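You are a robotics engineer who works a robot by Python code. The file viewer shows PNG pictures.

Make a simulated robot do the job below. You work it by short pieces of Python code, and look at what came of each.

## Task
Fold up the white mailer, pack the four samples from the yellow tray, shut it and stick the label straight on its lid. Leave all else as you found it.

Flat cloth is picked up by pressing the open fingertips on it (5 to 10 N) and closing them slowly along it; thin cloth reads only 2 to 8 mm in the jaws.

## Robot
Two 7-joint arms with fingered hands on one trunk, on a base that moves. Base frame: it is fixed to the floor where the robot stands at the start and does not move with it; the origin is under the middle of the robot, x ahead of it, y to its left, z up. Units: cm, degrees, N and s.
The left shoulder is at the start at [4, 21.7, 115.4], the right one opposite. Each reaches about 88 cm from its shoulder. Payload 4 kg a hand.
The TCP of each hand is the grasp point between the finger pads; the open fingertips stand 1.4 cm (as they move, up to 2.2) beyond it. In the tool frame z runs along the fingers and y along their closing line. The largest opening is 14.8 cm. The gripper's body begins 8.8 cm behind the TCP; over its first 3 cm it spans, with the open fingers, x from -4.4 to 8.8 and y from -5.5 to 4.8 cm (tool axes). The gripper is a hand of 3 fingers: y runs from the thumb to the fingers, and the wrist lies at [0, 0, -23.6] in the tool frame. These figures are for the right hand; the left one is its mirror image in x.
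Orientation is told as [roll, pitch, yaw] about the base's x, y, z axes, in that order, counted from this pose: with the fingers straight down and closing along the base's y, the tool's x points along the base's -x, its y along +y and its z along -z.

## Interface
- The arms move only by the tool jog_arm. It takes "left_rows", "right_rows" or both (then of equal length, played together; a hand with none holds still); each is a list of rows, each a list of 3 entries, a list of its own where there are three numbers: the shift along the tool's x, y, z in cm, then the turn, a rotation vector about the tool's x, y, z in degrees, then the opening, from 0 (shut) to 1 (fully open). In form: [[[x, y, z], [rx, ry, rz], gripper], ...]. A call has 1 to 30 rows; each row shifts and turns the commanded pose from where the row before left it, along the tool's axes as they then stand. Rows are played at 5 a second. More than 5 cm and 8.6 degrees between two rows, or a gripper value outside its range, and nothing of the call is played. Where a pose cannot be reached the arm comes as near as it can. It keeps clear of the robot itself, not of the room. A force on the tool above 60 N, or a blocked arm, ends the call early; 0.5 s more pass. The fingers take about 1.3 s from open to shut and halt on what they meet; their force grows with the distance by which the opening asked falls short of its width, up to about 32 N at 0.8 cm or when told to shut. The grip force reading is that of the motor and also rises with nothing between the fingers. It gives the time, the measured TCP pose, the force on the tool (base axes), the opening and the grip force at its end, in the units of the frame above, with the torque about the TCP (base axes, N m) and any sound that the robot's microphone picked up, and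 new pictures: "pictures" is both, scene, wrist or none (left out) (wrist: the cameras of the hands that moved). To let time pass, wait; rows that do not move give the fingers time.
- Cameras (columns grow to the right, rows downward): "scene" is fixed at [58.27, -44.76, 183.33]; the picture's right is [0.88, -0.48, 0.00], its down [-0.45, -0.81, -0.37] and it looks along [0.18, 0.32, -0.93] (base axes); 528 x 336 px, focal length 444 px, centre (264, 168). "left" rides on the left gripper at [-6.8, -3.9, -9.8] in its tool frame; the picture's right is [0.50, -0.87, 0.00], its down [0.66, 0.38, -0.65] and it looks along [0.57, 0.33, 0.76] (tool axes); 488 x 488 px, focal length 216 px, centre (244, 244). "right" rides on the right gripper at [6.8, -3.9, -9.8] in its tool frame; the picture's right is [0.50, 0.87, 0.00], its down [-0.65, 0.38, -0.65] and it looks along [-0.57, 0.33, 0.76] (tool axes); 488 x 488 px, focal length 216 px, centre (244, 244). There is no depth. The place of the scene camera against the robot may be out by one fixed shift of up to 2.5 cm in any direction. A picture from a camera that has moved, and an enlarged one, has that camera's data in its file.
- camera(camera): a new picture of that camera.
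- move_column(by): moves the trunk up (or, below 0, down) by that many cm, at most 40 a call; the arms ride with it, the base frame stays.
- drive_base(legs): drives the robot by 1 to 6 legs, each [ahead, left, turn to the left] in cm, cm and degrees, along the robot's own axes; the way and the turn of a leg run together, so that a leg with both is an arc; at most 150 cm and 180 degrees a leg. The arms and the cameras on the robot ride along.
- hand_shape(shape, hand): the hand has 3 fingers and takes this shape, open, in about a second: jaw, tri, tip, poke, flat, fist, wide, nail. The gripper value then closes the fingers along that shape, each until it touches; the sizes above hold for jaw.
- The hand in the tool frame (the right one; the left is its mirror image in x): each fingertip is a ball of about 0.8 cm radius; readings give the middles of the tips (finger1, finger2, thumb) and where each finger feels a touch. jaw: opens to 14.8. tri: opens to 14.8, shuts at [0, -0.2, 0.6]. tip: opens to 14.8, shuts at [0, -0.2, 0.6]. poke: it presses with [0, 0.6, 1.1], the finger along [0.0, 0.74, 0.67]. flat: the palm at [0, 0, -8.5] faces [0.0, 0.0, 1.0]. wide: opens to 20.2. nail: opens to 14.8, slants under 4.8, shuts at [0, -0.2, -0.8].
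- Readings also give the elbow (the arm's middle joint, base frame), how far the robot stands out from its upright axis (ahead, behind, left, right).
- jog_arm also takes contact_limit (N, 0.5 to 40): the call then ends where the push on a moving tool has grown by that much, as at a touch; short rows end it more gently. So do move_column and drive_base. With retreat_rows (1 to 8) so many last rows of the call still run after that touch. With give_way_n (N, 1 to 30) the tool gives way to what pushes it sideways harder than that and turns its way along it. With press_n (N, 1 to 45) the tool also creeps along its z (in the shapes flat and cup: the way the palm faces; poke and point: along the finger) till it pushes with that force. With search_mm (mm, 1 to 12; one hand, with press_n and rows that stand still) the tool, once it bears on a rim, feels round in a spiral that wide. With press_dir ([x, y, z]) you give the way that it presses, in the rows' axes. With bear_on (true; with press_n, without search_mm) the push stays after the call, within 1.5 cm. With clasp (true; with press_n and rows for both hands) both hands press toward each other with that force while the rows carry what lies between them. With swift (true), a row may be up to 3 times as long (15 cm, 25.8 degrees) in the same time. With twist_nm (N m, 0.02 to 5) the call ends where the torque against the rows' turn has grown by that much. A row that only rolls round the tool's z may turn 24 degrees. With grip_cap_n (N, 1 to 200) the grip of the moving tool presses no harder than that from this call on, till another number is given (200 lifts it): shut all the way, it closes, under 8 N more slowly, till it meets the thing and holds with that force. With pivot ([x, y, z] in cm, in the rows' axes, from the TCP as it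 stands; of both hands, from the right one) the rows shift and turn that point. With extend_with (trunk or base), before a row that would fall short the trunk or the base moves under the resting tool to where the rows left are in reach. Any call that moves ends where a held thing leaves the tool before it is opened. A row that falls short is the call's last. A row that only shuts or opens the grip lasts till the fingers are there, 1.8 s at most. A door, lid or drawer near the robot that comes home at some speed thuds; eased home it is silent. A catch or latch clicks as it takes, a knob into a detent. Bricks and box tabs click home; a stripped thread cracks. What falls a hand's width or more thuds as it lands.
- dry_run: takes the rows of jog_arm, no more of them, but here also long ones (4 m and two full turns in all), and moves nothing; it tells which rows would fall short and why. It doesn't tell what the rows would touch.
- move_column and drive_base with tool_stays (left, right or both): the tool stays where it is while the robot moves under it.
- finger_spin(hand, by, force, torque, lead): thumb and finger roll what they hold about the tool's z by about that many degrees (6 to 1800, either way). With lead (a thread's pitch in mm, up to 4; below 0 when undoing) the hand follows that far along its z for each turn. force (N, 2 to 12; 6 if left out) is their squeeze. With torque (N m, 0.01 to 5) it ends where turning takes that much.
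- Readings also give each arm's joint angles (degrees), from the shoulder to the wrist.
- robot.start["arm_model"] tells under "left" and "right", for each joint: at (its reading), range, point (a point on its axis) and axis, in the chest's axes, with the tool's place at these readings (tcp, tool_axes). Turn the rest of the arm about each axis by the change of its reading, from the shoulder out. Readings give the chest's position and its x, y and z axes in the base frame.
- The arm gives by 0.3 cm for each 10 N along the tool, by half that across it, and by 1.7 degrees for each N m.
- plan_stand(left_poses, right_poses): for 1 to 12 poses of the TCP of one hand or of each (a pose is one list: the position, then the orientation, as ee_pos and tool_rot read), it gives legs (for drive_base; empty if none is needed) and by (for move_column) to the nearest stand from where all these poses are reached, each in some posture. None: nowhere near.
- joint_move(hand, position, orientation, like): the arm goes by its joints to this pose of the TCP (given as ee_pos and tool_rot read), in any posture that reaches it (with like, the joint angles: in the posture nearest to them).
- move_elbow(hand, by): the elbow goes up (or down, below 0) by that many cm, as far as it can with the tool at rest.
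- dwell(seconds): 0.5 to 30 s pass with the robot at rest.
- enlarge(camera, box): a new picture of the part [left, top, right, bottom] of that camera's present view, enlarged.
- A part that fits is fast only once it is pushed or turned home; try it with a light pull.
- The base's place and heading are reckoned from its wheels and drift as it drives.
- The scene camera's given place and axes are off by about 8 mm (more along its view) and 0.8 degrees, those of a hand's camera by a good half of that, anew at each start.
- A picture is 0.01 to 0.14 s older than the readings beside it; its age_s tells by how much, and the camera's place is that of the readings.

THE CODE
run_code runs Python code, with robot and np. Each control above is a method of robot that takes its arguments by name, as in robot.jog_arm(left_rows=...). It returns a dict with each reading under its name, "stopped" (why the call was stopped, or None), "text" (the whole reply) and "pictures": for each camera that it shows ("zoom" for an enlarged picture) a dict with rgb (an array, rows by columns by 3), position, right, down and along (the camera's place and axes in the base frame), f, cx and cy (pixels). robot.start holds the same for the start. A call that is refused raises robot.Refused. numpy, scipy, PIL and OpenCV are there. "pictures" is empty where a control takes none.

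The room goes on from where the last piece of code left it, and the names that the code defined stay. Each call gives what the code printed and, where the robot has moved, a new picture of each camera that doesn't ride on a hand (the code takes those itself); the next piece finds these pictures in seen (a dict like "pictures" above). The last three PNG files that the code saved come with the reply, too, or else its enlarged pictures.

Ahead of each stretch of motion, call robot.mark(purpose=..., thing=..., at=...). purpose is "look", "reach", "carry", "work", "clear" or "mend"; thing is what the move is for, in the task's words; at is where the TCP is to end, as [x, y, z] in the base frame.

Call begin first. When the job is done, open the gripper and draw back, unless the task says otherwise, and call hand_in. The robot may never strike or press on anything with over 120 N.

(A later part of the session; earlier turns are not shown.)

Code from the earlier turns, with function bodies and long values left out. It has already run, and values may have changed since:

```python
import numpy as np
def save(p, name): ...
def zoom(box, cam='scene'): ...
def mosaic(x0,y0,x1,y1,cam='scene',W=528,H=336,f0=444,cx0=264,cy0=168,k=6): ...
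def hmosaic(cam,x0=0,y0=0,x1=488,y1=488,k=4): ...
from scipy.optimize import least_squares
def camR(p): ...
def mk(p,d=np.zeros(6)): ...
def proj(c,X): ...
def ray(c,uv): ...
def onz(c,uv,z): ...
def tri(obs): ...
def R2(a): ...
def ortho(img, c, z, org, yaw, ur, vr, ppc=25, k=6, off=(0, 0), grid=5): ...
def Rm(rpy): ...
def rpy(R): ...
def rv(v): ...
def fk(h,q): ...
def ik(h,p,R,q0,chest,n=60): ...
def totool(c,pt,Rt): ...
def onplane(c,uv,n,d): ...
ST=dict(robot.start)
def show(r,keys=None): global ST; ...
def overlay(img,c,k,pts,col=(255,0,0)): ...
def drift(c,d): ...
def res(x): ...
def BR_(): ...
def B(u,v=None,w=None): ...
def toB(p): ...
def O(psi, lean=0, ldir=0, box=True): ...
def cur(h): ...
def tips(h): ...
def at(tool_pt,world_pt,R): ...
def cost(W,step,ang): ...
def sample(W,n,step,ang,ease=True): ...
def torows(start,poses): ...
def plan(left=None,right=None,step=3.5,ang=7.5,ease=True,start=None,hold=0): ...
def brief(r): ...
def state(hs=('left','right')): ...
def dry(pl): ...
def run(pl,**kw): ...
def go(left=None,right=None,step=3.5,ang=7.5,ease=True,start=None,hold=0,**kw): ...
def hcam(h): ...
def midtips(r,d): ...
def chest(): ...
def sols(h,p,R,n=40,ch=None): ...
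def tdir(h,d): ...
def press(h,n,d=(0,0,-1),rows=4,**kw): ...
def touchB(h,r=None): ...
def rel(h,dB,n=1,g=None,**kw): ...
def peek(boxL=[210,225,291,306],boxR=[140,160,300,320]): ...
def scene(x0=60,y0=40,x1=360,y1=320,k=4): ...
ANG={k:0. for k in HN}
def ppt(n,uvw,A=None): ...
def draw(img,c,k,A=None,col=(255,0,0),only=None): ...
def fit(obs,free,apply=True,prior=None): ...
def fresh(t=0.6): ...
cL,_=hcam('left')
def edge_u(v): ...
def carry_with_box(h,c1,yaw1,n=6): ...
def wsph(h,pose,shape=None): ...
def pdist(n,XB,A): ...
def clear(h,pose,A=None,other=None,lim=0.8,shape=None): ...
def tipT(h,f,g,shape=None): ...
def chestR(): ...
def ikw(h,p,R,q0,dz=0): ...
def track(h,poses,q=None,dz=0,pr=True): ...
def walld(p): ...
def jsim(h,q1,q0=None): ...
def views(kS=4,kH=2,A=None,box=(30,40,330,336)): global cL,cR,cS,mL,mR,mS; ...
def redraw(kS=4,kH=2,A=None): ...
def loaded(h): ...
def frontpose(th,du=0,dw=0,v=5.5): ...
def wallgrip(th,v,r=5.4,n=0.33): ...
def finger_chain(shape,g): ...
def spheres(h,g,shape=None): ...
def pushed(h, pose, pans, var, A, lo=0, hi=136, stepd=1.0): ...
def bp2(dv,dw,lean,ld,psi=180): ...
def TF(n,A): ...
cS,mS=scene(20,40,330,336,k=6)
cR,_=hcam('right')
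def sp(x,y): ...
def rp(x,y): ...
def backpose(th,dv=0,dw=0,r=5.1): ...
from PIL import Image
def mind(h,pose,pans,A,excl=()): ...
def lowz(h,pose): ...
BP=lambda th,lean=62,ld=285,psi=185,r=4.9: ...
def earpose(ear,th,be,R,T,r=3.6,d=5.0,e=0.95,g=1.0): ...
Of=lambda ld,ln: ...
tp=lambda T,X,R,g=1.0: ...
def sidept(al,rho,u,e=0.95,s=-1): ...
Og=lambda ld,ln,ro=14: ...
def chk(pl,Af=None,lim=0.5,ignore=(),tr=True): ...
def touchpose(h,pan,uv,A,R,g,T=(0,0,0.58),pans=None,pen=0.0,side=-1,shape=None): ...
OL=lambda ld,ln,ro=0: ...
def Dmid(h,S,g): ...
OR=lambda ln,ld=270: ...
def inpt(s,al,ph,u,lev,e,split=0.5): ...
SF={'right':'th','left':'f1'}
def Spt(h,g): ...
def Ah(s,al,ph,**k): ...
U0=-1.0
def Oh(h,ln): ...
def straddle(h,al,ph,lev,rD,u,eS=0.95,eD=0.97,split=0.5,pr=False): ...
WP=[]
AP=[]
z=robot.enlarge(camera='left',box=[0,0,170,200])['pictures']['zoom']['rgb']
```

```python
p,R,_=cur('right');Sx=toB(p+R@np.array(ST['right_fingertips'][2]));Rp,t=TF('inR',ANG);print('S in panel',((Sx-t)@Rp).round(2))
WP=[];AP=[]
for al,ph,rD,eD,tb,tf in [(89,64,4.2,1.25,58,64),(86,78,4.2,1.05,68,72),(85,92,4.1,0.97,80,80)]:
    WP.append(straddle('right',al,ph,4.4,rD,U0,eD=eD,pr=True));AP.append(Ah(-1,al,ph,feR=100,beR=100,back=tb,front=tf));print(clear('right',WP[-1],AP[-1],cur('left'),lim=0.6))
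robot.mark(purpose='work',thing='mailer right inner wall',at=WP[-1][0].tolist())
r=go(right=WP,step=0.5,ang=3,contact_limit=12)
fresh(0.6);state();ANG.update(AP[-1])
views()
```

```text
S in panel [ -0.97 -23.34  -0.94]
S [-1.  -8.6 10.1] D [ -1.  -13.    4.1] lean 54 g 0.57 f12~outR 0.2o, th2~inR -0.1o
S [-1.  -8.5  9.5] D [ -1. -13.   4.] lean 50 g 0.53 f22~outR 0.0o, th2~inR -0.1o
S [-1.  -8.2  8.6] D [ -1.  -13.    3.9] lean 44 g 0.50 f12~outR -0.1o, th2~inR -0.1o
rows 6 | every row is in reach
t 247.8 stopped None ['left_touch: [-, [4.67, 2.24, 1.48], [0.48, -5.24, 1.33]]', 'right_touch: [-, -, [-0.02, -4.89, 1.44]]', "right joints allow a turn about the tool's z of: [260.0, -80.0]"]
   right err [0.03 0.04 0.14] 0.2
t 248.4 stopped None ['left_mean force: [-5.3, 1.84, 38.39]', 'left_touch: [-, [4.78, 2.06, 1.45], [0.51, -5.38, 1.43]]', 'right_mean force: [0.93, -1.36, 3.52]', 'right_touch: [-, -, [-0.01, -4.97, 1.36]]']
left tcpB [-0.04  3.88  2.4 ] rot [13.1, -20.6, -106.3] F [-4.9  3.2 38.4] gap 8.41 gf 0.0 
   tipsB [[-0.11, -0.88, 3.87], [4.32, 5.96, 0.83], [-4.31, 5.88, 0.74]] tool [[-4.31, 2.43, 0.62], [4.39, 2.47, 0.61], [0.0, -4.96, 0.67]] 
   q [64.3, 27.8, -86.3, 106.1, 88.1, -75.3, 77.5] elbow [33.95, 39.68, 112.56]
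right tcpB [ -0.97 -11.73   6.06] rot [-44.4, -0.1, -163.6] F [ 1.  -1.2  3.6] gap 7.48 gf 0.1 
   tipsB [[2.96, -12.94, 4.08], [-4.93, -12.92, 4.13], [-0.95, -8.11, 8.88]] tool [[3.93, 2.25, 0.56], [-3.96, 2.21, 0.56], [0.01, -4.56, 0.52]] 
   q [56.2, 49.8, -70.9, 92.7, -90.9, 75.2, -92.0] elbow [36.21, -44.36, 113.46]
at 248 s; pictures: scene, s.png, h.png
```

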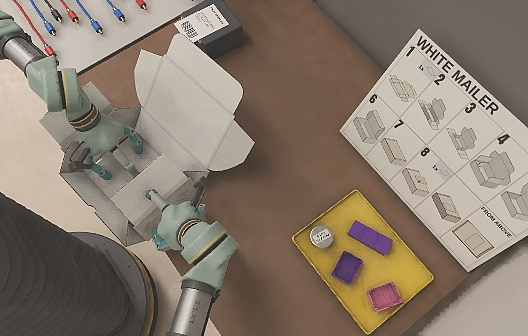

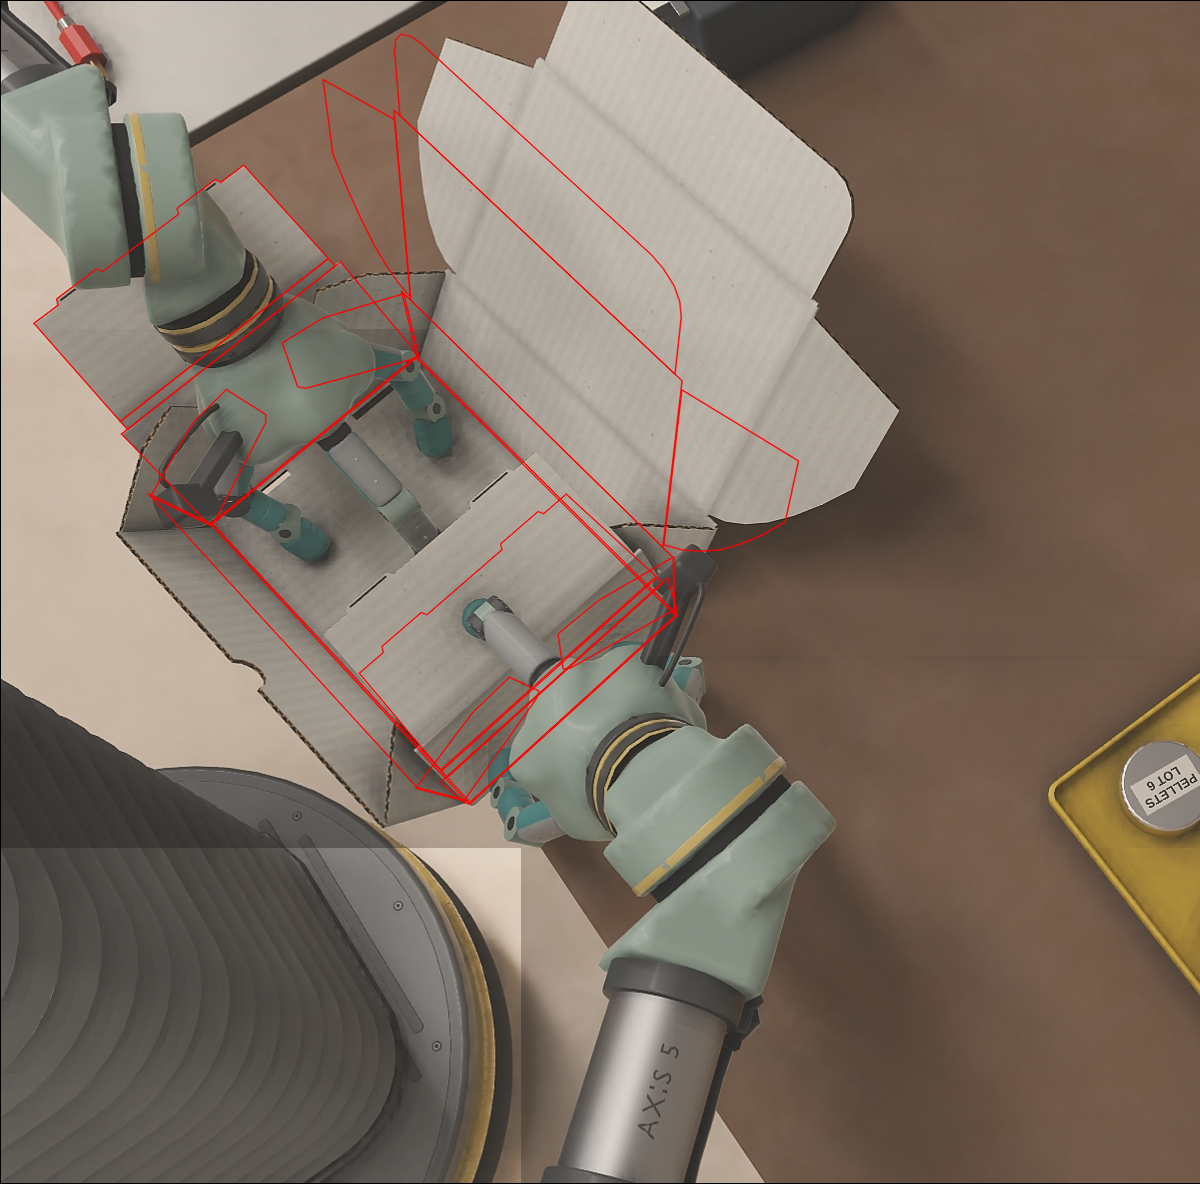

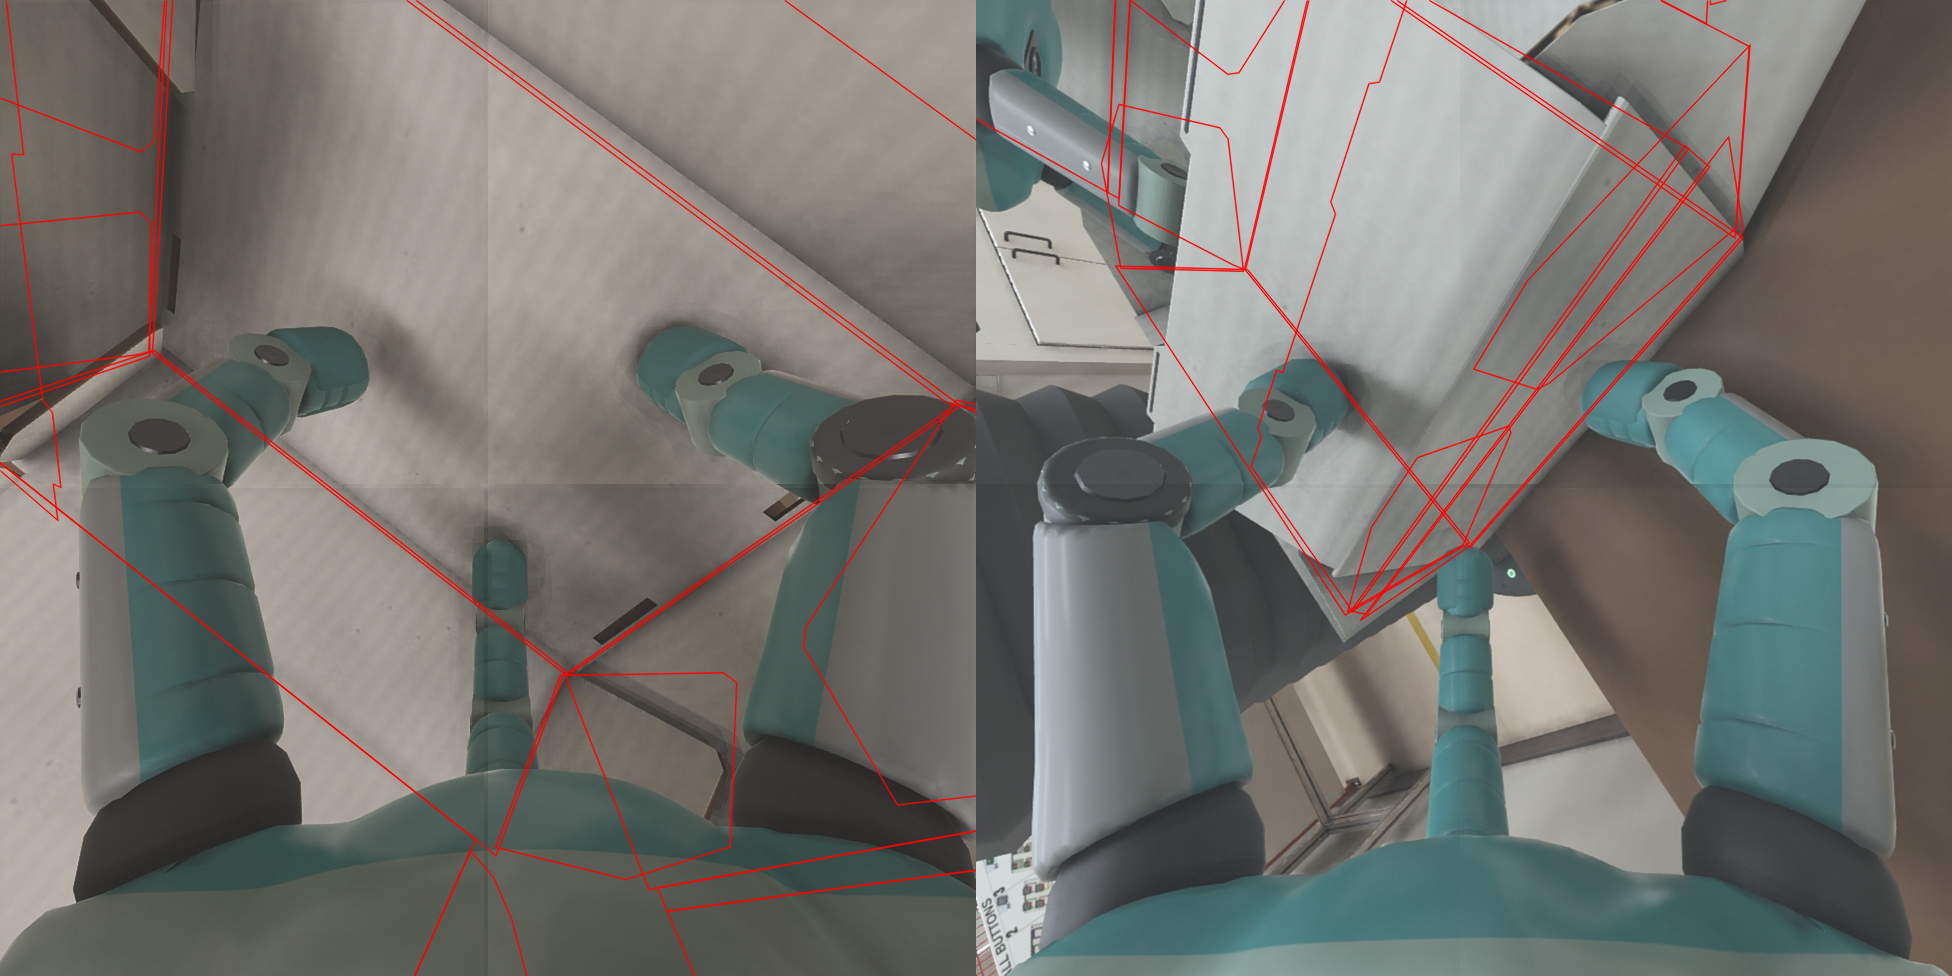

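```python
ANG.update(back=55,front=56,beR=120,feR=120,outR=104,topR=28,inR=28)
fit([('inR',(7.03,-26.33),cS,(537,453),4),('inR',(-7.03,-26.33),cS,(325,636),4),('outR',(-7.75,-18.87),cS,(414,750),4),('outR',(7.75,-18.87),cS,(639,549),4),('back',(14.64,-11.5),cS,(716,528),4),('lid',(29.57,-10.67),cS,(817,305),4),('front',(-14.64,-11.5),cS,(383,826),4),('front',(-14.64,11.5),cS,(118,534),4),('beR',(14.16,-16.14),cS,(627,523),4),('feR',(-7.95,-18.2),cL,(181,93),2),('beR',(7.95,-18.2),cL,(150,328),2)],['outR','topR','inR','back','front','beR','feR'],prior={'topR':(28,6),'inR':(28,6)})
for e,su in(('beR',1),('feR',-1)):
    X=np.array([ppt(e,(su*14.16,-16.14,-0.1)),ppt(e,(su*12.88,-18.62,-0.1))]);print(e,X.round(2),pdist('inR',X,ANG)[0].round(2))
p,R,_=cur('right');Sx=toB(p+R@np.array(ST['right_fingertips'][2]));Rp,t=TF('inR',ANG);print('S in panel',((Sx-t)@Rp).round(2))
print(clear('left',cur('left'),lim=1.5))
redraw()
z=robot.enlarge(camera='right',box=[230,0,390,160])['pictures']['zoom']['rgb']
Image.fromarray(z).resize((1000,1000),Image.LANCZOS).save('a.png')
```

```text
{'outR': np.float64(104.01), 'topR': np.float64(23.91), 'inR': np.float64(24.12), 'back': np.float64(55.24), 'front': np.float64(56.81), 'beR': np.float64(124.07), 'feR': np.float64(127.16)} res cm [0.1  0.09 0.12 0.06 0.18 0.21 0.13 0.14 0.3  0.08 0.14]
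beR [[ 8.2  -8.9   7.44]
 [ 5.79 -7.51  7.56]] [0.83 0.67]
feR [[-8.12 -8.7   7.37]
 [-5.76 -7.2   7.38]] [0.81 0.97]
S in panel [ -0.95 -21.51  -0.78]
th2~base -0.1i, f22~table 0.2
at 248 s; pictures: s.png, h.png, a.png
```

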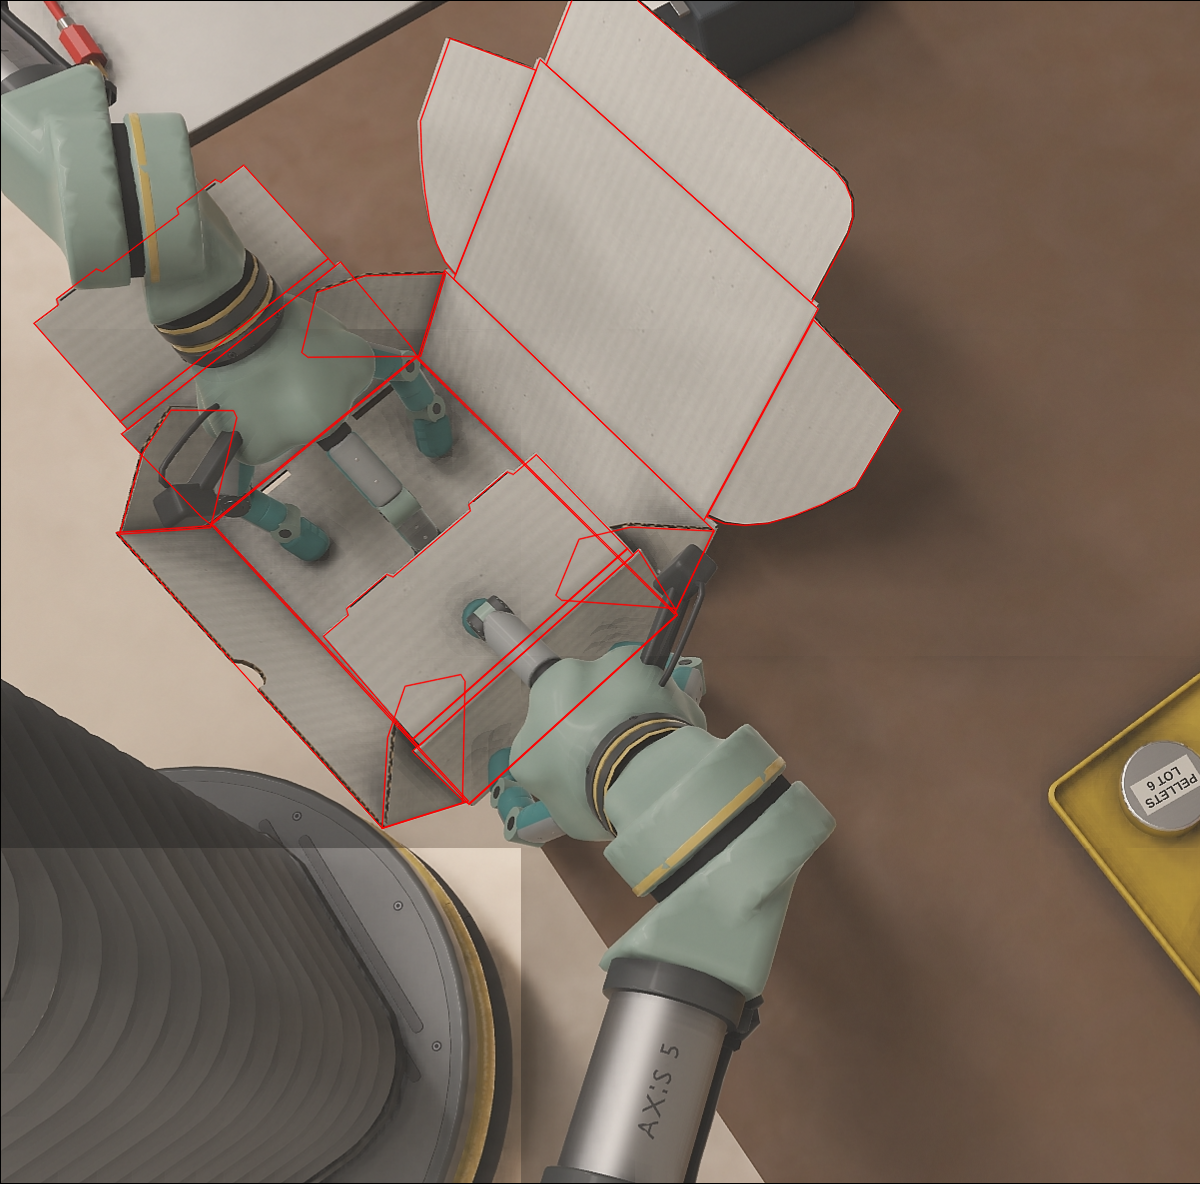

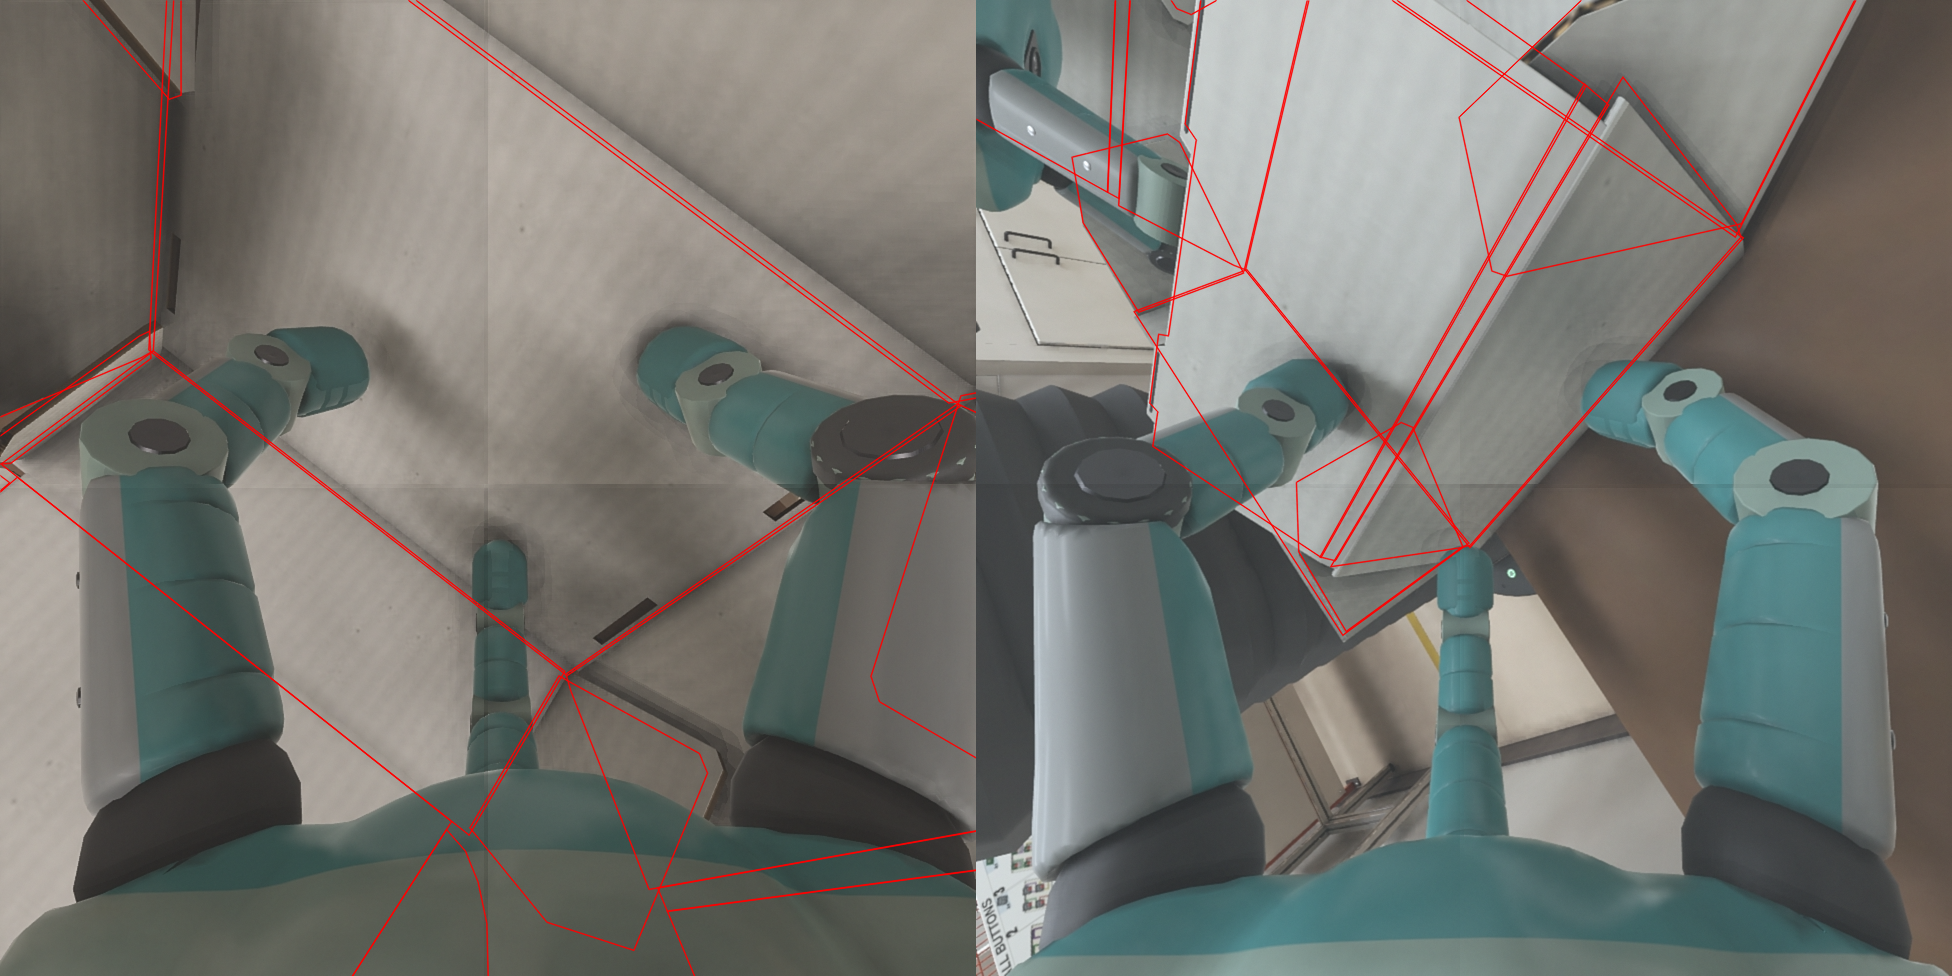

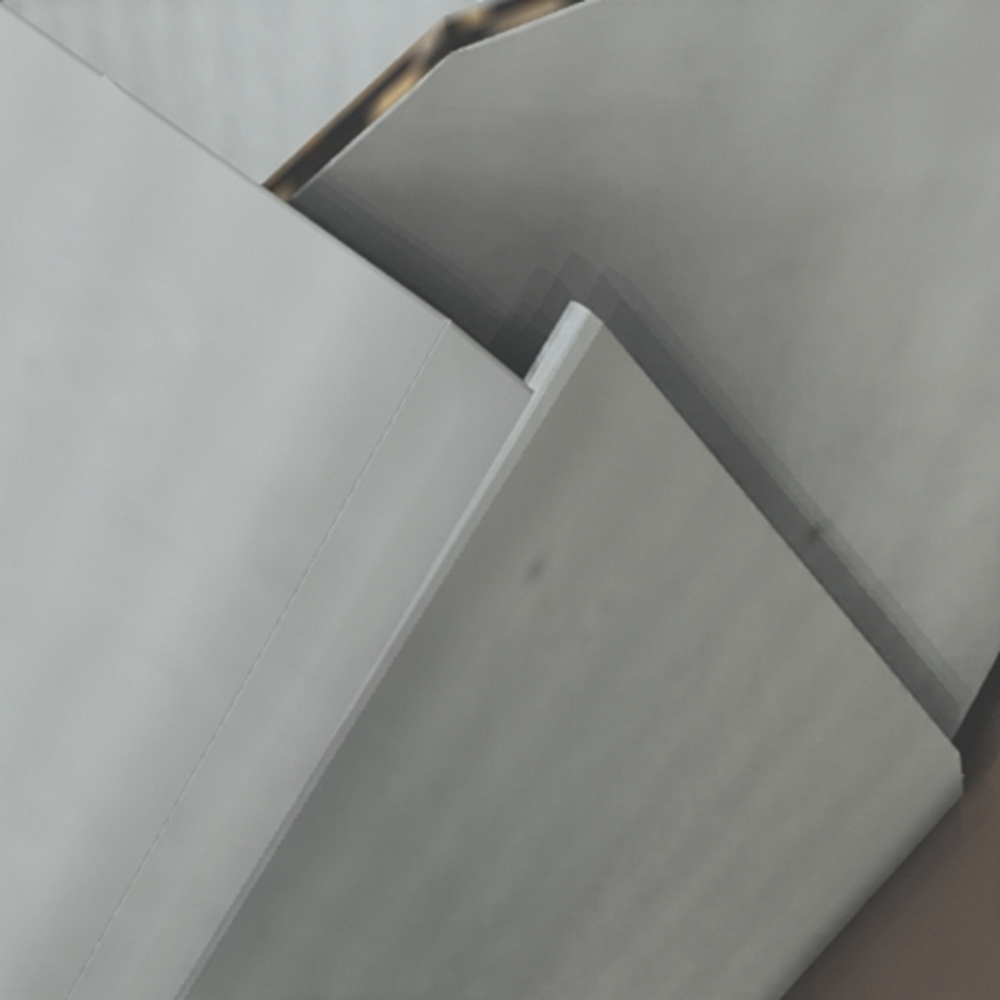

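```python
def SD(h,S,D,u):
    s=-1 if h=='right' else 1;S=np.array([u,*S]);D=np.array([u,*D]);d=S-D
    dist=np.hypot(d[1],d[2]);ln=np.degrees(np.arctan2(d[2],-s*d[1]));g=float(np.interp(dist/1.5,[0.74,5.05,5.42,7.9],[0,0.57,0.6,1.0]));R=Oh(h,ln)
    T=np.array(Spt(h,g));T[:2]*=dist/1.5/np.linalg.norm(T[:2])
    return (at(T,B(S),R),R,g),ln
def phi_of(h,P,al,hi=180):
    s=-1 if h=='right' else 1;c='R' if s<0 else 'L';X,r,N=wsph(h,P);m=np.array([n[:2]==SF[h] for n in N]);XB=toB(X[m]);r=r[m];N=np.array(N)[m]
    for ph in np.arange(hi,0,-1.0):
        A=dict(ANG,**Ah(s,al,ph));d,q=pdist('in'+c,XB,A);d=d-r
        if d.min()<0:i=d.argmin();return ph,N[i],round(abs(q[i,1])-18.87,1)
WO=[]
for S,D,u in [((-8.3,11.0),(-13.0,4.0),-0.8),((-7.8,13.2),(-13.0,4.0),-0.4),((-5.8,13.4),(-13.0,4.0),-0.2)]:
    P,ln=SD('right',S,D,u);WO.append(P);print(toB(P[0]).round(1),round(ln),round(P[2],2),phi_of('right',P,86,120),clear('right',P,Ah(-1,86,44,feR=88,beR=88),cur('left'),lim=0.6))
WD=[]
for S,D,u in [((-4.7,11.4),(-12.95,3.1),-0.2),((-3.9,9.5),(-12.9,2.9),-0.2),((-4.1,8.1),(-12.9,2.9),-0.2),((-5.3,7.1),(-12.9,3.0),-0.4)]:
    P,ln=SD('right',S,D,u);WD.append(P);ph=phi_of('right',P,86,130);print(toB(P[0]).round(1),round(ln),round(P[2],2),ph,clear('right',P,Ah(-1,86,ph[0],feR=95,beR=95,back=80,front=80),cur('left'),lim=0.6))
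track('right',WO+WD);
```

```text
[ -0.8 -11.9   6.7] 56 0.63 (np.float64(62.0), np.str_('th2'), np.float64(5.3)) f22~feR 0.3o, f12~beR 0.3o, f22~outR -0.0o, th2~inR -0.8i
[ -0.4 -11.8   7.4] 61 0.86 (np.float64(48.0), np.str_('th2'), np.float64(7.7)) f22~feR 0.4o, f12~beR 0.4o, f22~outR 0.1o, th2~inR -0.5o
[ -0.2 -11.1   7.5] 53 1.0 None f22~feR 0.5o, f12~beR 0.5o, f22~outR 0.1o, th2~inR 0.5o
[ -0.2 -10.6   6.3] 45 0.98 (np.float64(57.0), np.str_('th2'), np.float64(8.4)) f12~outR 0.1o, th2~inR -0.0o
[ -0.2 -10.2   5.6] 36 0.93 (np.float64(73.0), np.str_('th2'), np.float64(8.3)) f22~outR 0.1o, th2~inR -0.0o, th2~other f10 2.1
[ -0.2 -10.3   5.1] 31 0.82 (np.float64(91.0), np.str_('th2'), np.float64(8.2)) f12~outR 0.0o, th2~inR -0.0o, th2~other f11 2.0
[ -0.4 -10.6   4.9] 28 0.65 (np.float64(106.0), np.str_('th2'), np.float64(6.9)) f22~feR 0.6o, f12~outR -0.1o, th2~inR -0.1o
[  51   49  -67   85  -79   77 -106] err 0.0 elbow [ 35 -45 112] wall 18
[  50   48  -65   82  -75   80 -111] err 0.0 elbow [ 35 -44 111] wall 19
[  55   49  -68   88  -82   76 -100] err 0.0 elbow [ 36 -44 113] wall 18
[ 57  48 -72  91 -90  74 -92] err 0.0 elbow [ 37 -44 113] wall 19
[ 62  47 -77  95 -99  75 -81] err 0.0 elbow [ 38 -43 115] wall 19
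[  65   46  -80   98 -105   76  -76] err 0.0 elbow [ 39 -42 115] wall 20
[  65   46  -81   98 -107   77  -74] err 0.0 elbow [ 39 -42 116] wall 20
at 248 s; pictures: none, as the robot has not moved
```

```python
robot.mark(purpose='mend',thing='mailer right inner wall',at=WO[-1][0].tolist())
r=go(right=WO,step=0.45,ang=2.5,contact_limit=12)
fresh(0.6);state();ANG.update(Ah(-1,86,41,feR=88,beR=88))
views()
```

```text
rows 12 | every row is in reach
t 251.5 stopped None ['left_touch: [-, [4.7, 2.15, 1.51], [0.57, -5.44, 1.37]]', 'right_touch: [[7.3, 3.76, 0.93], [-7.28, 3.87, 1.11], -]', "right joints allow a turn about the tool's z of: [270.0, -70.0]"]
   right err [ 0.   -0.07 -0.19] 0.3
t 252.1 stopped None ['left_mean force: [-5.27, 1.89, 38.26]', 'left_touch: [-, [4.69, 2.13, 1.38], [0.5, -5.39, 1.41]]', 'right_mean force: [0.68, -1.27, -0.83]', 'right_touch: [[7.18, 3.59, 0.98], [-7.16, 3.6, 0.9], -]']
left tcpB [-0.06  3.88  2.38] rot [12.8, -20.9, -106.2] F [-4.8  2.6 37.5] gap 8.4 gf 0.0 
   tipsB [[-0.13, -0.88, 3.86], [4.27, 5.98, 0.93], [-4.34, 5.88, 0.75]] tool [[-4.31, 2.43, 0.62], [4.35, 2.47, 0.45], [0.0, -4.96, 0.67]] 
   q [64.3, 27.8, -86.3, 106.1, 88.3, -75.3, 77.3] elbow [33.95, 39.68, 112.56]
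right tcpB [ -0.19 -11.12   7.29] rot [-52.3, 0.3, -163.5] F [ 0.4 -0.7 -1.6] gap 14.78 gf 0.1 
   tipsB [[7.09, -13.15, 3.7], [-7.33, -13.21, 3.64], [-0.26, -5.61, 13.45]] tool [[7.26, 4.12, 0.61], [-7.16, 4.13, 0.57], [-0.02, -8.24, 0.6]] 
   q [53.7, 48.8, -67.4, 88.4, -83.2, 76.2, -99.6] elbow [35.93, -44.3, 112.59]
at 252 s; pictures: scene, s.png, h.png
```

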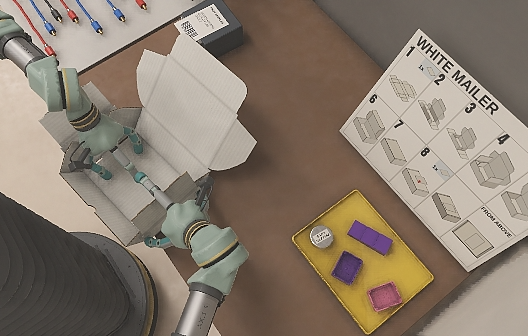

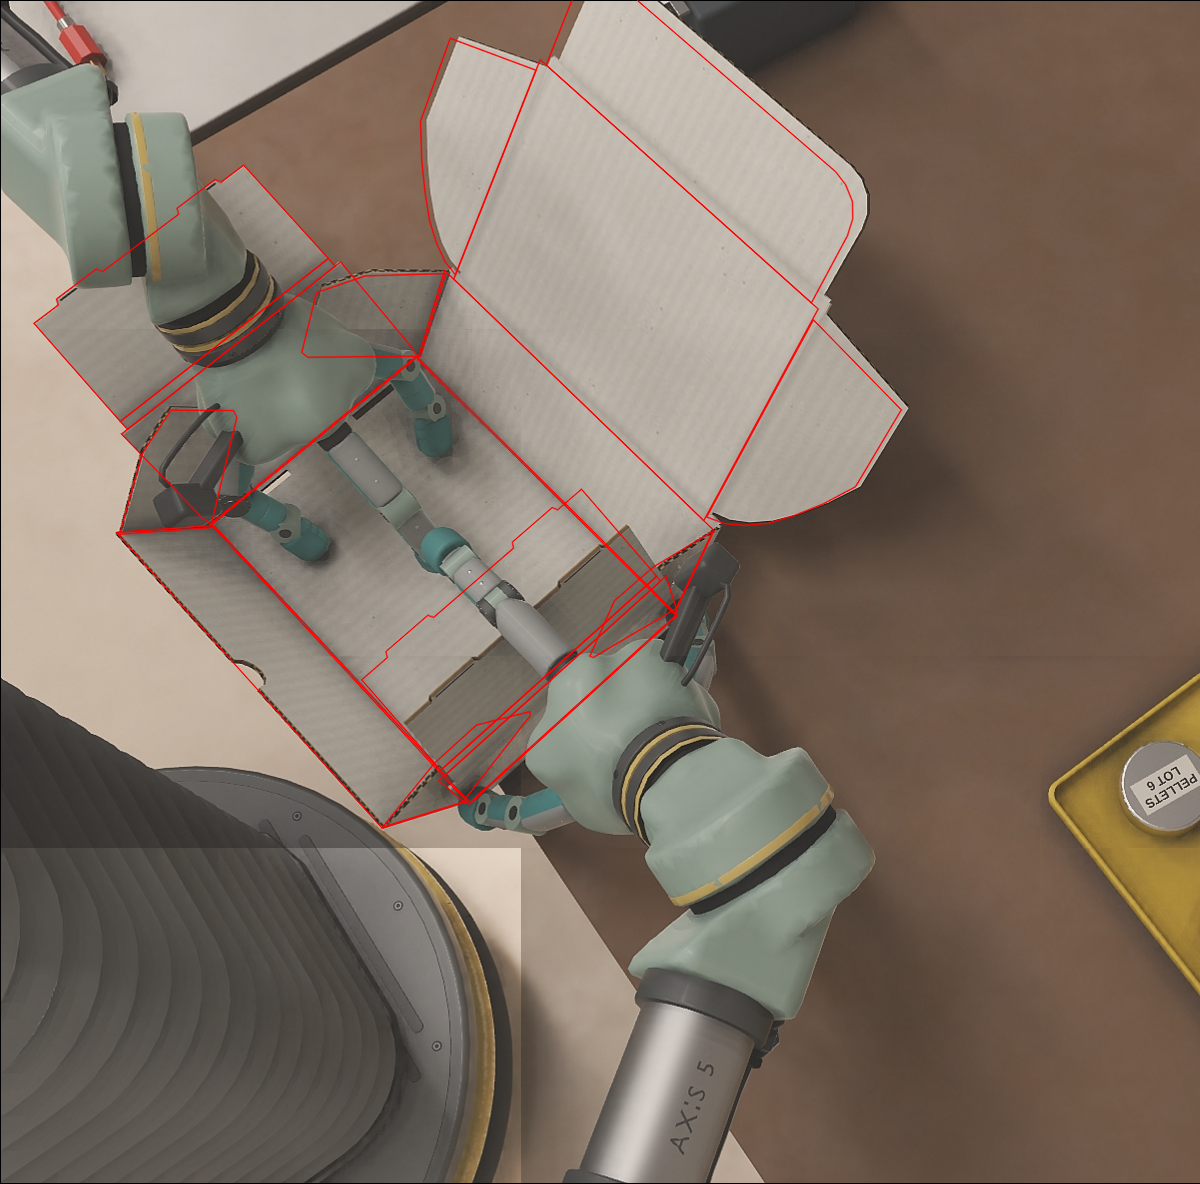

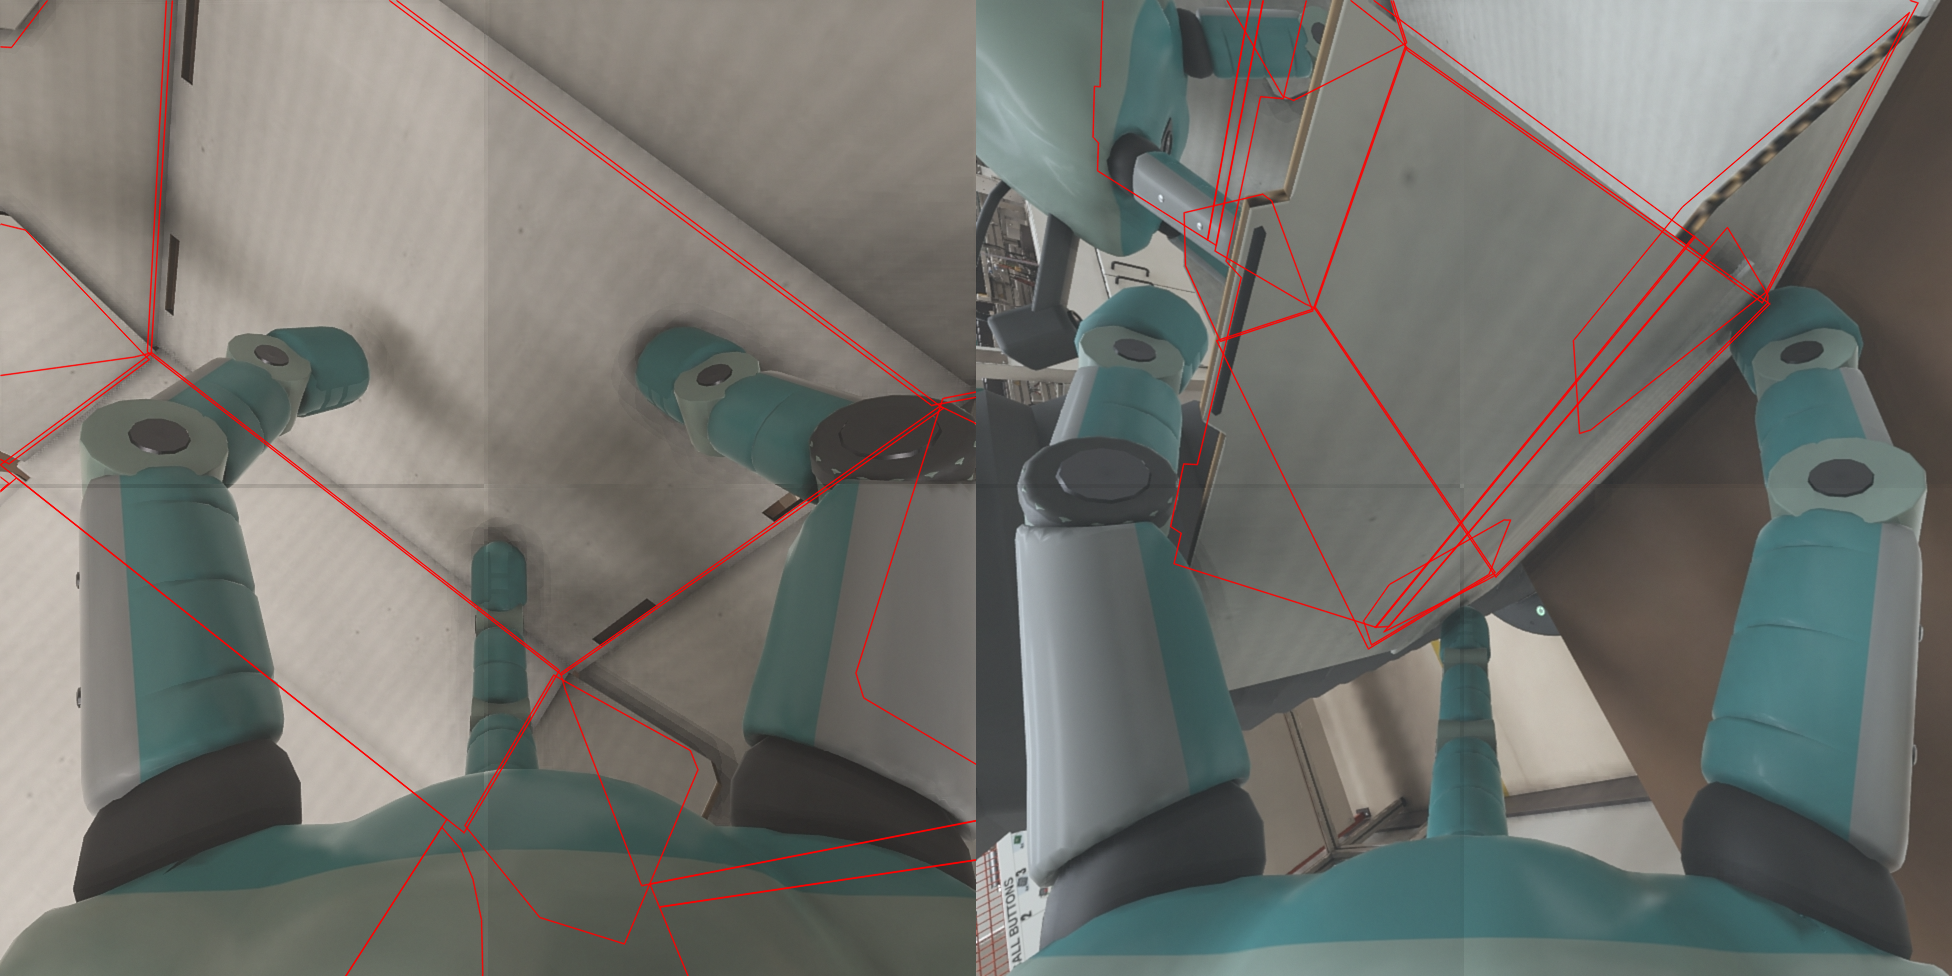

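```python
ANG.update(back=52,front=57,outR=85,topR=4,inR=4)
fit([('inR',(7.03,-26.33),cS,(627,527),4),('inR',(-7.03,-26.33),cS,(405,722),4),('outR',(7.75,-18.87),cR,(1745-976,262),2),('back',(14.64,-11.5),cS,(719,527),4),('lid',(29.57,-10.67),cS,(830,301),4),('front',(-14.64,-11.5),cS,(383,826),4),('inR',(5.45,-26.33),cR,(1285-976,195),2)],['outR','topR','inR','back','front'],prior={'topR':(4,3),'inR':(4,3),'outR':(85,2)})
def hookpose(h,al,ph,b,wD,u,eD=0.97,pad=0.9):
    s=-1 if h=='right' else 1
    E=inpt(s,al,ph,u,7.46,0.11);D=np.array(sidept(al,wD+0.1,u,eD,s))
    def mk(x):
        g,ln=x;R=Oh(h,ln);P=at(Dmid(h,SF[h],g),B(D),R);return P,R,g
    def f(x):
        P,R,g=mk(x);ch=np.array(finger_chain('jaw',g));d=ch[3]-ch[2];d/=np.linalg.norm(d);n=np.array([-d[1],d[0]]);q=ch[3]-d*b+n*pad
        t=Spt(h,g);e=t[:2]/np.linalg.norm(t[:2]);return (toB(P+R@np.array([*(e*q[0]),q[1]]))-E)[1:]
    x=least_squares(f,[0.9,50]).x;P,R,g=mk(x);ch=np.array(finger_chain('jaw',min(g,1)));d=ch[3]-ch[2]
    print('ph',ph,'g %.2f lean %.0f lam %.0f arc %.0f'%(g,x[1],90-x[1]-np.degrees(np.arctan2(d[0],d[1])),al+ph-90),'S',toB(P+R@Spt(h,g)).round(1),end=' ')
    return (P,R,float(min(g,1)))
for al,ph,b,wD in [(86,38,0.3,3.6),(86,46,0.7,3.3),(85,56,0.9,3.0),(85,68,0.9,2.8),(84,80,0.7,2.7),(84,92,0.3,2.7)]:
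    P=hookpose('right',al,ph,b,wD,-0.2);print(phi_of('right',P,al,130),clear('right',P,Ah(-1,al,ph),cur('left'),lim=0.5))
print()
for ln in (60,68,76,82,87):
    R=OR(ln);P=tp(Dmid('right','th',1),(-0.2,-13.15,4.1),R,1.0);print(ln,toB(P[0]+R@Spt('right',1)).round(1),clear('right',P,None,lim=1.5),end=' ');track('right',[P])
```

```text
{'outR': np.float64(81.69), 'topR': np.float64(8.68), 'inR': np.float64(8.27), 'back': np.float64(52.28), 'front': np.float64(57.89)} res cm [0.09 0.22 0.46 0.09 0.22 0.03 0.25]
ph 38 g 0.95 lean 64 lam 15 arc 34 S [-0.2 -7.8 14.2] (np.float64(39.0), np.str_('th2'), np.float64(8.4)) f22~feR 0.3o, f12~beR 0.3o, f22~outR -0.0o, th2~inR -0.0o
ph 46 g 0.97 lean 58 lam 20 arc 42 S [-0.2 -6.5 13.4] (np.float64(47.0), np.str_('th2'), np.float64(8.3)) f22~feR 0.3o, f12~beR 0.3o, f12~outR -0.0o, th2~inR -0.1o
ph 56 g 0.97 lean 52 lam 26 arc 51 S [-0.2 -5.6 12.4] (np.float64(56.0), np.str_('th2'), np.float64(8.4)) f22~feR 0.4o, f12~beR 0.3o, f22~outR -0.0o, th2~inR -0.0o
ph 68 g 0.94 lean 45 lam 35 arc 63 S [-0.2 -4.7 11. ] (np.float64(68.0), np.str_('th2'), np.float64(8.2)) f22~feR 0.3o, f12~beR 0.3o, f22~outR -0.0o, th2~inR -0.0o
ph 80 g 0.89 lean 40 lam 43 arc 74 S [-0.2 -4.4  9.7] (np.float64(80.0), np.str_('th2'), np.float64(8.3)) f22~feR 0.4o, f12~beR 0.4o, f22~outR -0.0o, th2~inR -0.0o
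ph 92 g 0.83 lean 34 lam 54 arc 86 S [-0.2 -4.3  8.4] (np.float64(92.0), np.str_('th2'), np.float64(8.4)) f22~feR 0.4o, f12~beR 0.3o, f22~outR -0.0o, th2~inR -0.0o, th2~other f11 2.3

60 [-0.2 -7.  14.8] f22~feR 0.6o, f12~beR 0.5o, f22~outR -0.2o, th1~inR 0.4i [  51   48  -65   83  -76   79 -109] err 0.0 elbow [ 35 -44 111] wall 18
68 [-0.2 -8.5 15.6] f22~feR 0.6o, f12~beR 0.5o, f22~outR -0.2o, th1~inR 0.5o [  48   47  -63   77  -69   84 -119] err 0.0 elbow [ 35 -44 110] wall 19
76 [ -0.2 -10.2  16.1] f22~feR 0.6o, f12~beR 0.5o, f22~outR -0.2o, th2~inR 0.7o [  46   45  -61   70  -64   91 -129] err 0.0 elbow [ 35 -43 109] wall 20
82 [ -0.2 -11.4  16.4] f22~feR 0.6o, f12~beR 0.5o, f22~outR -0.2o, th2~inR 0.9o [  44   43  -61   64  -62   97 -136] err 0.0 elbow [ 35 -42 108] wall 21
87 [ -0.2 -12.5  16.5] f22~feR 0.6o, f12~beR 0.5o, f22~outR -0.2o, th2~inR 1.2o [  44   41  -61   58  -60  103 -142] err 0.0 elbow [ 35 -41 107] wall 22
at 252 s; pictures: none, as the robot has not moved
```

```python
D0=(-13.15,4.0);U1=-0.2
WA=[tp(Dmid('right','th',1),(U1,*D0),OR(68),1.0),tp(Dmid('right','th',1),(U1,*D0),OR(84),1.0)]
def SDm(h,S,D,u):
    s=-1 if h=='right' else 1;S=np.array([u,*S]);D=np.array([u,*D]);d=S-D
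    dist=np.hypot(d[1],d[2]);ln=np.degrees(np.arctan2(d[2],-s*d[1]));g=float(np.clip((dist/1.5-0.68)/7.6,0,1));R=Oh(h,ln)
    return (at(Dmid(h,SF[h],g),B(D),R),R,g)
WA+=[SDm('right',(-13.4,15.3),D0,U1),SDm('right',(-13.3,13.9),D0,U1)]
WBp=[SDm('right',inpt(-1,al,ph,U1,6.7,0.95)[1:],D,U1) for al,ph,D in[(84,20,(-13.1,3.9)),(85,30,(-13.05,3.8)),(86,38,(-13.0,3.6))]]+[SDm('right',(-8.1,13.55),(-12.95,3.4),U1),hookpose('right',86,48,0.8,3.3,U1)];print()
for P in WA:print(toB(P[0]).round(1),round(P[2],2),toB(P[0]+P[1]@Spt('right',P[2])).round(1),clear('right',P,None,lim=0.9))
for P in WBp:print(toB(P[0]).round(1),round(P[2],2),toB(P[0]+P[1]@Spt('right',P[2])).round(1),phi_of('right',P,85,100))
track('right',WA+WBp);
```

```text
ph 48 g 0.96 lean 56 lam 22 arc 44 S [-0.2 -6.2 13.2] 
[ -0.2 -12.1   8. ] 1.0 [-0.2 -8.5 15.5] f22~feR 0.6o, f12~beR 0.5o, f22~outR -0.2o, th1~inR 0.4o
[ -0.2 -13.3   8.2] 1.0 [ -0.2 -11.9  16.3] f22~feR 0.6o, f12~beR 0.5o, f22~outR -0.2o
[ -0.2 -13.8   7.7] 0.9 [ -0.2 -13.4  15.3] f22~feR 0.5o, f12~beR 0.5o, f22~outR -0.2o
[ -0.2 -13.8   7.3] 0.78 [ -0.2 -13.3  13.9] f22~feR 0.5o, f12~beR 0.5o, f22~outR -0.2o, th2~inR 0.5o
[ -0.2 -13.3   7.3] 0.78 [ -0.2 -11.9  13.7] (np.float64(18.0), np.str_('th2'), np.float64(6.6))
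[ -0.2 -12.8   7.2] 0.8 [ -0.2 -10.5  13.5] (np.float64(30.0), np.str_('th2'), np.float64(6.7))
[ -0.2 -12.4   7. ] 0.81 [-0.2 -9.4 13.2] (np.float64(40.0), np.str_('th2'), np.float64(6.7))
[ -0.2 -11.9   7. ] 0.9 [-0.2 -8.1 13.5] (np.float64(47.0), np.str_('th2'), np.float64(7.7))
[ -0.2 -11.2   6.9] 0.96 [-0.2 -6.2 13.2] (np.float64(48.0), np.str_('th2'), np.float64(8.3))
[  48   47  -63   77  -69   84 -119] err 0.0 elbow [ 35 -44 110] wall 19
[  44   42  -61   61  -61   99 -139] err 0.0 elbow [ 35 -42 107] wall 21
[  44   38  -61   51  -60  110 -149] err 0.0 elbow [ 35 -39 106] wall 23
[  44   38  -61   51  -61  110 -149] err 0.0 elbow [ 35 -39 106] wall 23
[  44   42  -61   60  -62   99 -139] err 0.0 elbow [ 35 -41 107] wall 22
[  46   45  -62   68  -64   91 -130] err 0.0 elbow [ 35 -43 108] wall 20
[  47   46  -64   73  -68   85 -123] err 0.0 elbow [ 35 -43 109] wall 19
[  49   47  -65   78  -71   81 -116] err 0.0 elbow [ 35 -44 110] wall 19
[  53   48  -68   85  -78   76 -105] err 0.0 elbow [ 36 -44 112] wall 18
at 252 s; pictures: none, as the robot has not moved
```

```python
robot.mark(purpose='mend',thing='mailer right inner wall',at=WA[-1][0].tolist())
r=go(right=WA,step=0.6,ang=6,contact_limit=10)
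assert not r['stopped']
robot.mark(purpose='work',thing='mailer right inner wall',at=WBp[-1][0].tolist())
r=go(right=WBp,step=0.4,ang=3,contact_limit=12)
fresh(0.5);state();ANG.update(Ah(-1,86,48,feR=95,beR=95))
views()
```

```text
rows 9 | every row is in reach
t 254.7 stopped None ['left_touch: [-, [4.73, 2.14, 1.44], [0.48, -5.35, 1.42]]', 'right_touch: [-, [-6.82, 3.28, 1.37], -]', "right joints allow a turn about the tool's z of: [350.0, -20.0]"]
   right err [-0.    0.07 -0.14] 0.5
rows 14 | every row is in reach
t 258.2 stopped None ['left_touch: [-, [4.75, 2.21, 1.49], [0.49, -5.45, 1.4]]', 'right_touch: [[6.91, 3.59, 1.09], [-6.85, 3.59, 1.13], -]', "right joints allow a turn about the tool's z of: [320.0, -60.0]"]
   right err [-0.16 -0.17  0.11] 0.2
t 258.8 stopped None ['left_mean force: [-5.69, 1.72, 39.14]', 'left_touch: [-, [4.7, 2.19, 1.49], [0.49, -5.35, 1.36]]', 'right_mean force: [1.22, -2.4, 0.43]', 'right_touch: [[6.89, 3.52, 1.11], [-6.92, 3.58, 1.12], [0.0, -6.21, -3.79]]']
left tcpB [-0.03  3.89  2.44] rot [12.8, -20.7, -106.2] F [-4.5  4.1 38.9] gap 8.46 gf 0.0 
   tipsB [[-0.1, -0.88, 3.91], [4.37, 5.92, 0.82], [-4.32, 5.89, 0.81]] tool [[-4.31, 2.43, 0.62], [4.39, 2.53, 0.66], [0.0, -4.96, 0.67]] 
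   q [64.3, 27.8, -86.3, 106.2, 88.2, -75.3, 77.6] elbow [33.82, 39.7, 112.37]
right tcpB [ -0.36 -11.31   6.93] rot [-56.2, 0.1, -163.7] F [-0.  -2.3  0.5] gap 14.24 gf 0.0 
   tipsB [[6.59, -13.07, 3.2], [-7.29, -13.02, 3.26], [-0.36, -6.39, 13.19]] tool [[6.95, 4.09, 0.63], [-6.93, 4.0, 0.61], [0.01, -7.94, 0.61]] 
   q [51.3, 48.4, -65.6, 85.5, -79.7, 77.4, -104.7] elbow [35.52, -44.32, 111.49]
at 259 s; pictures: scene, s.png, h.png
```

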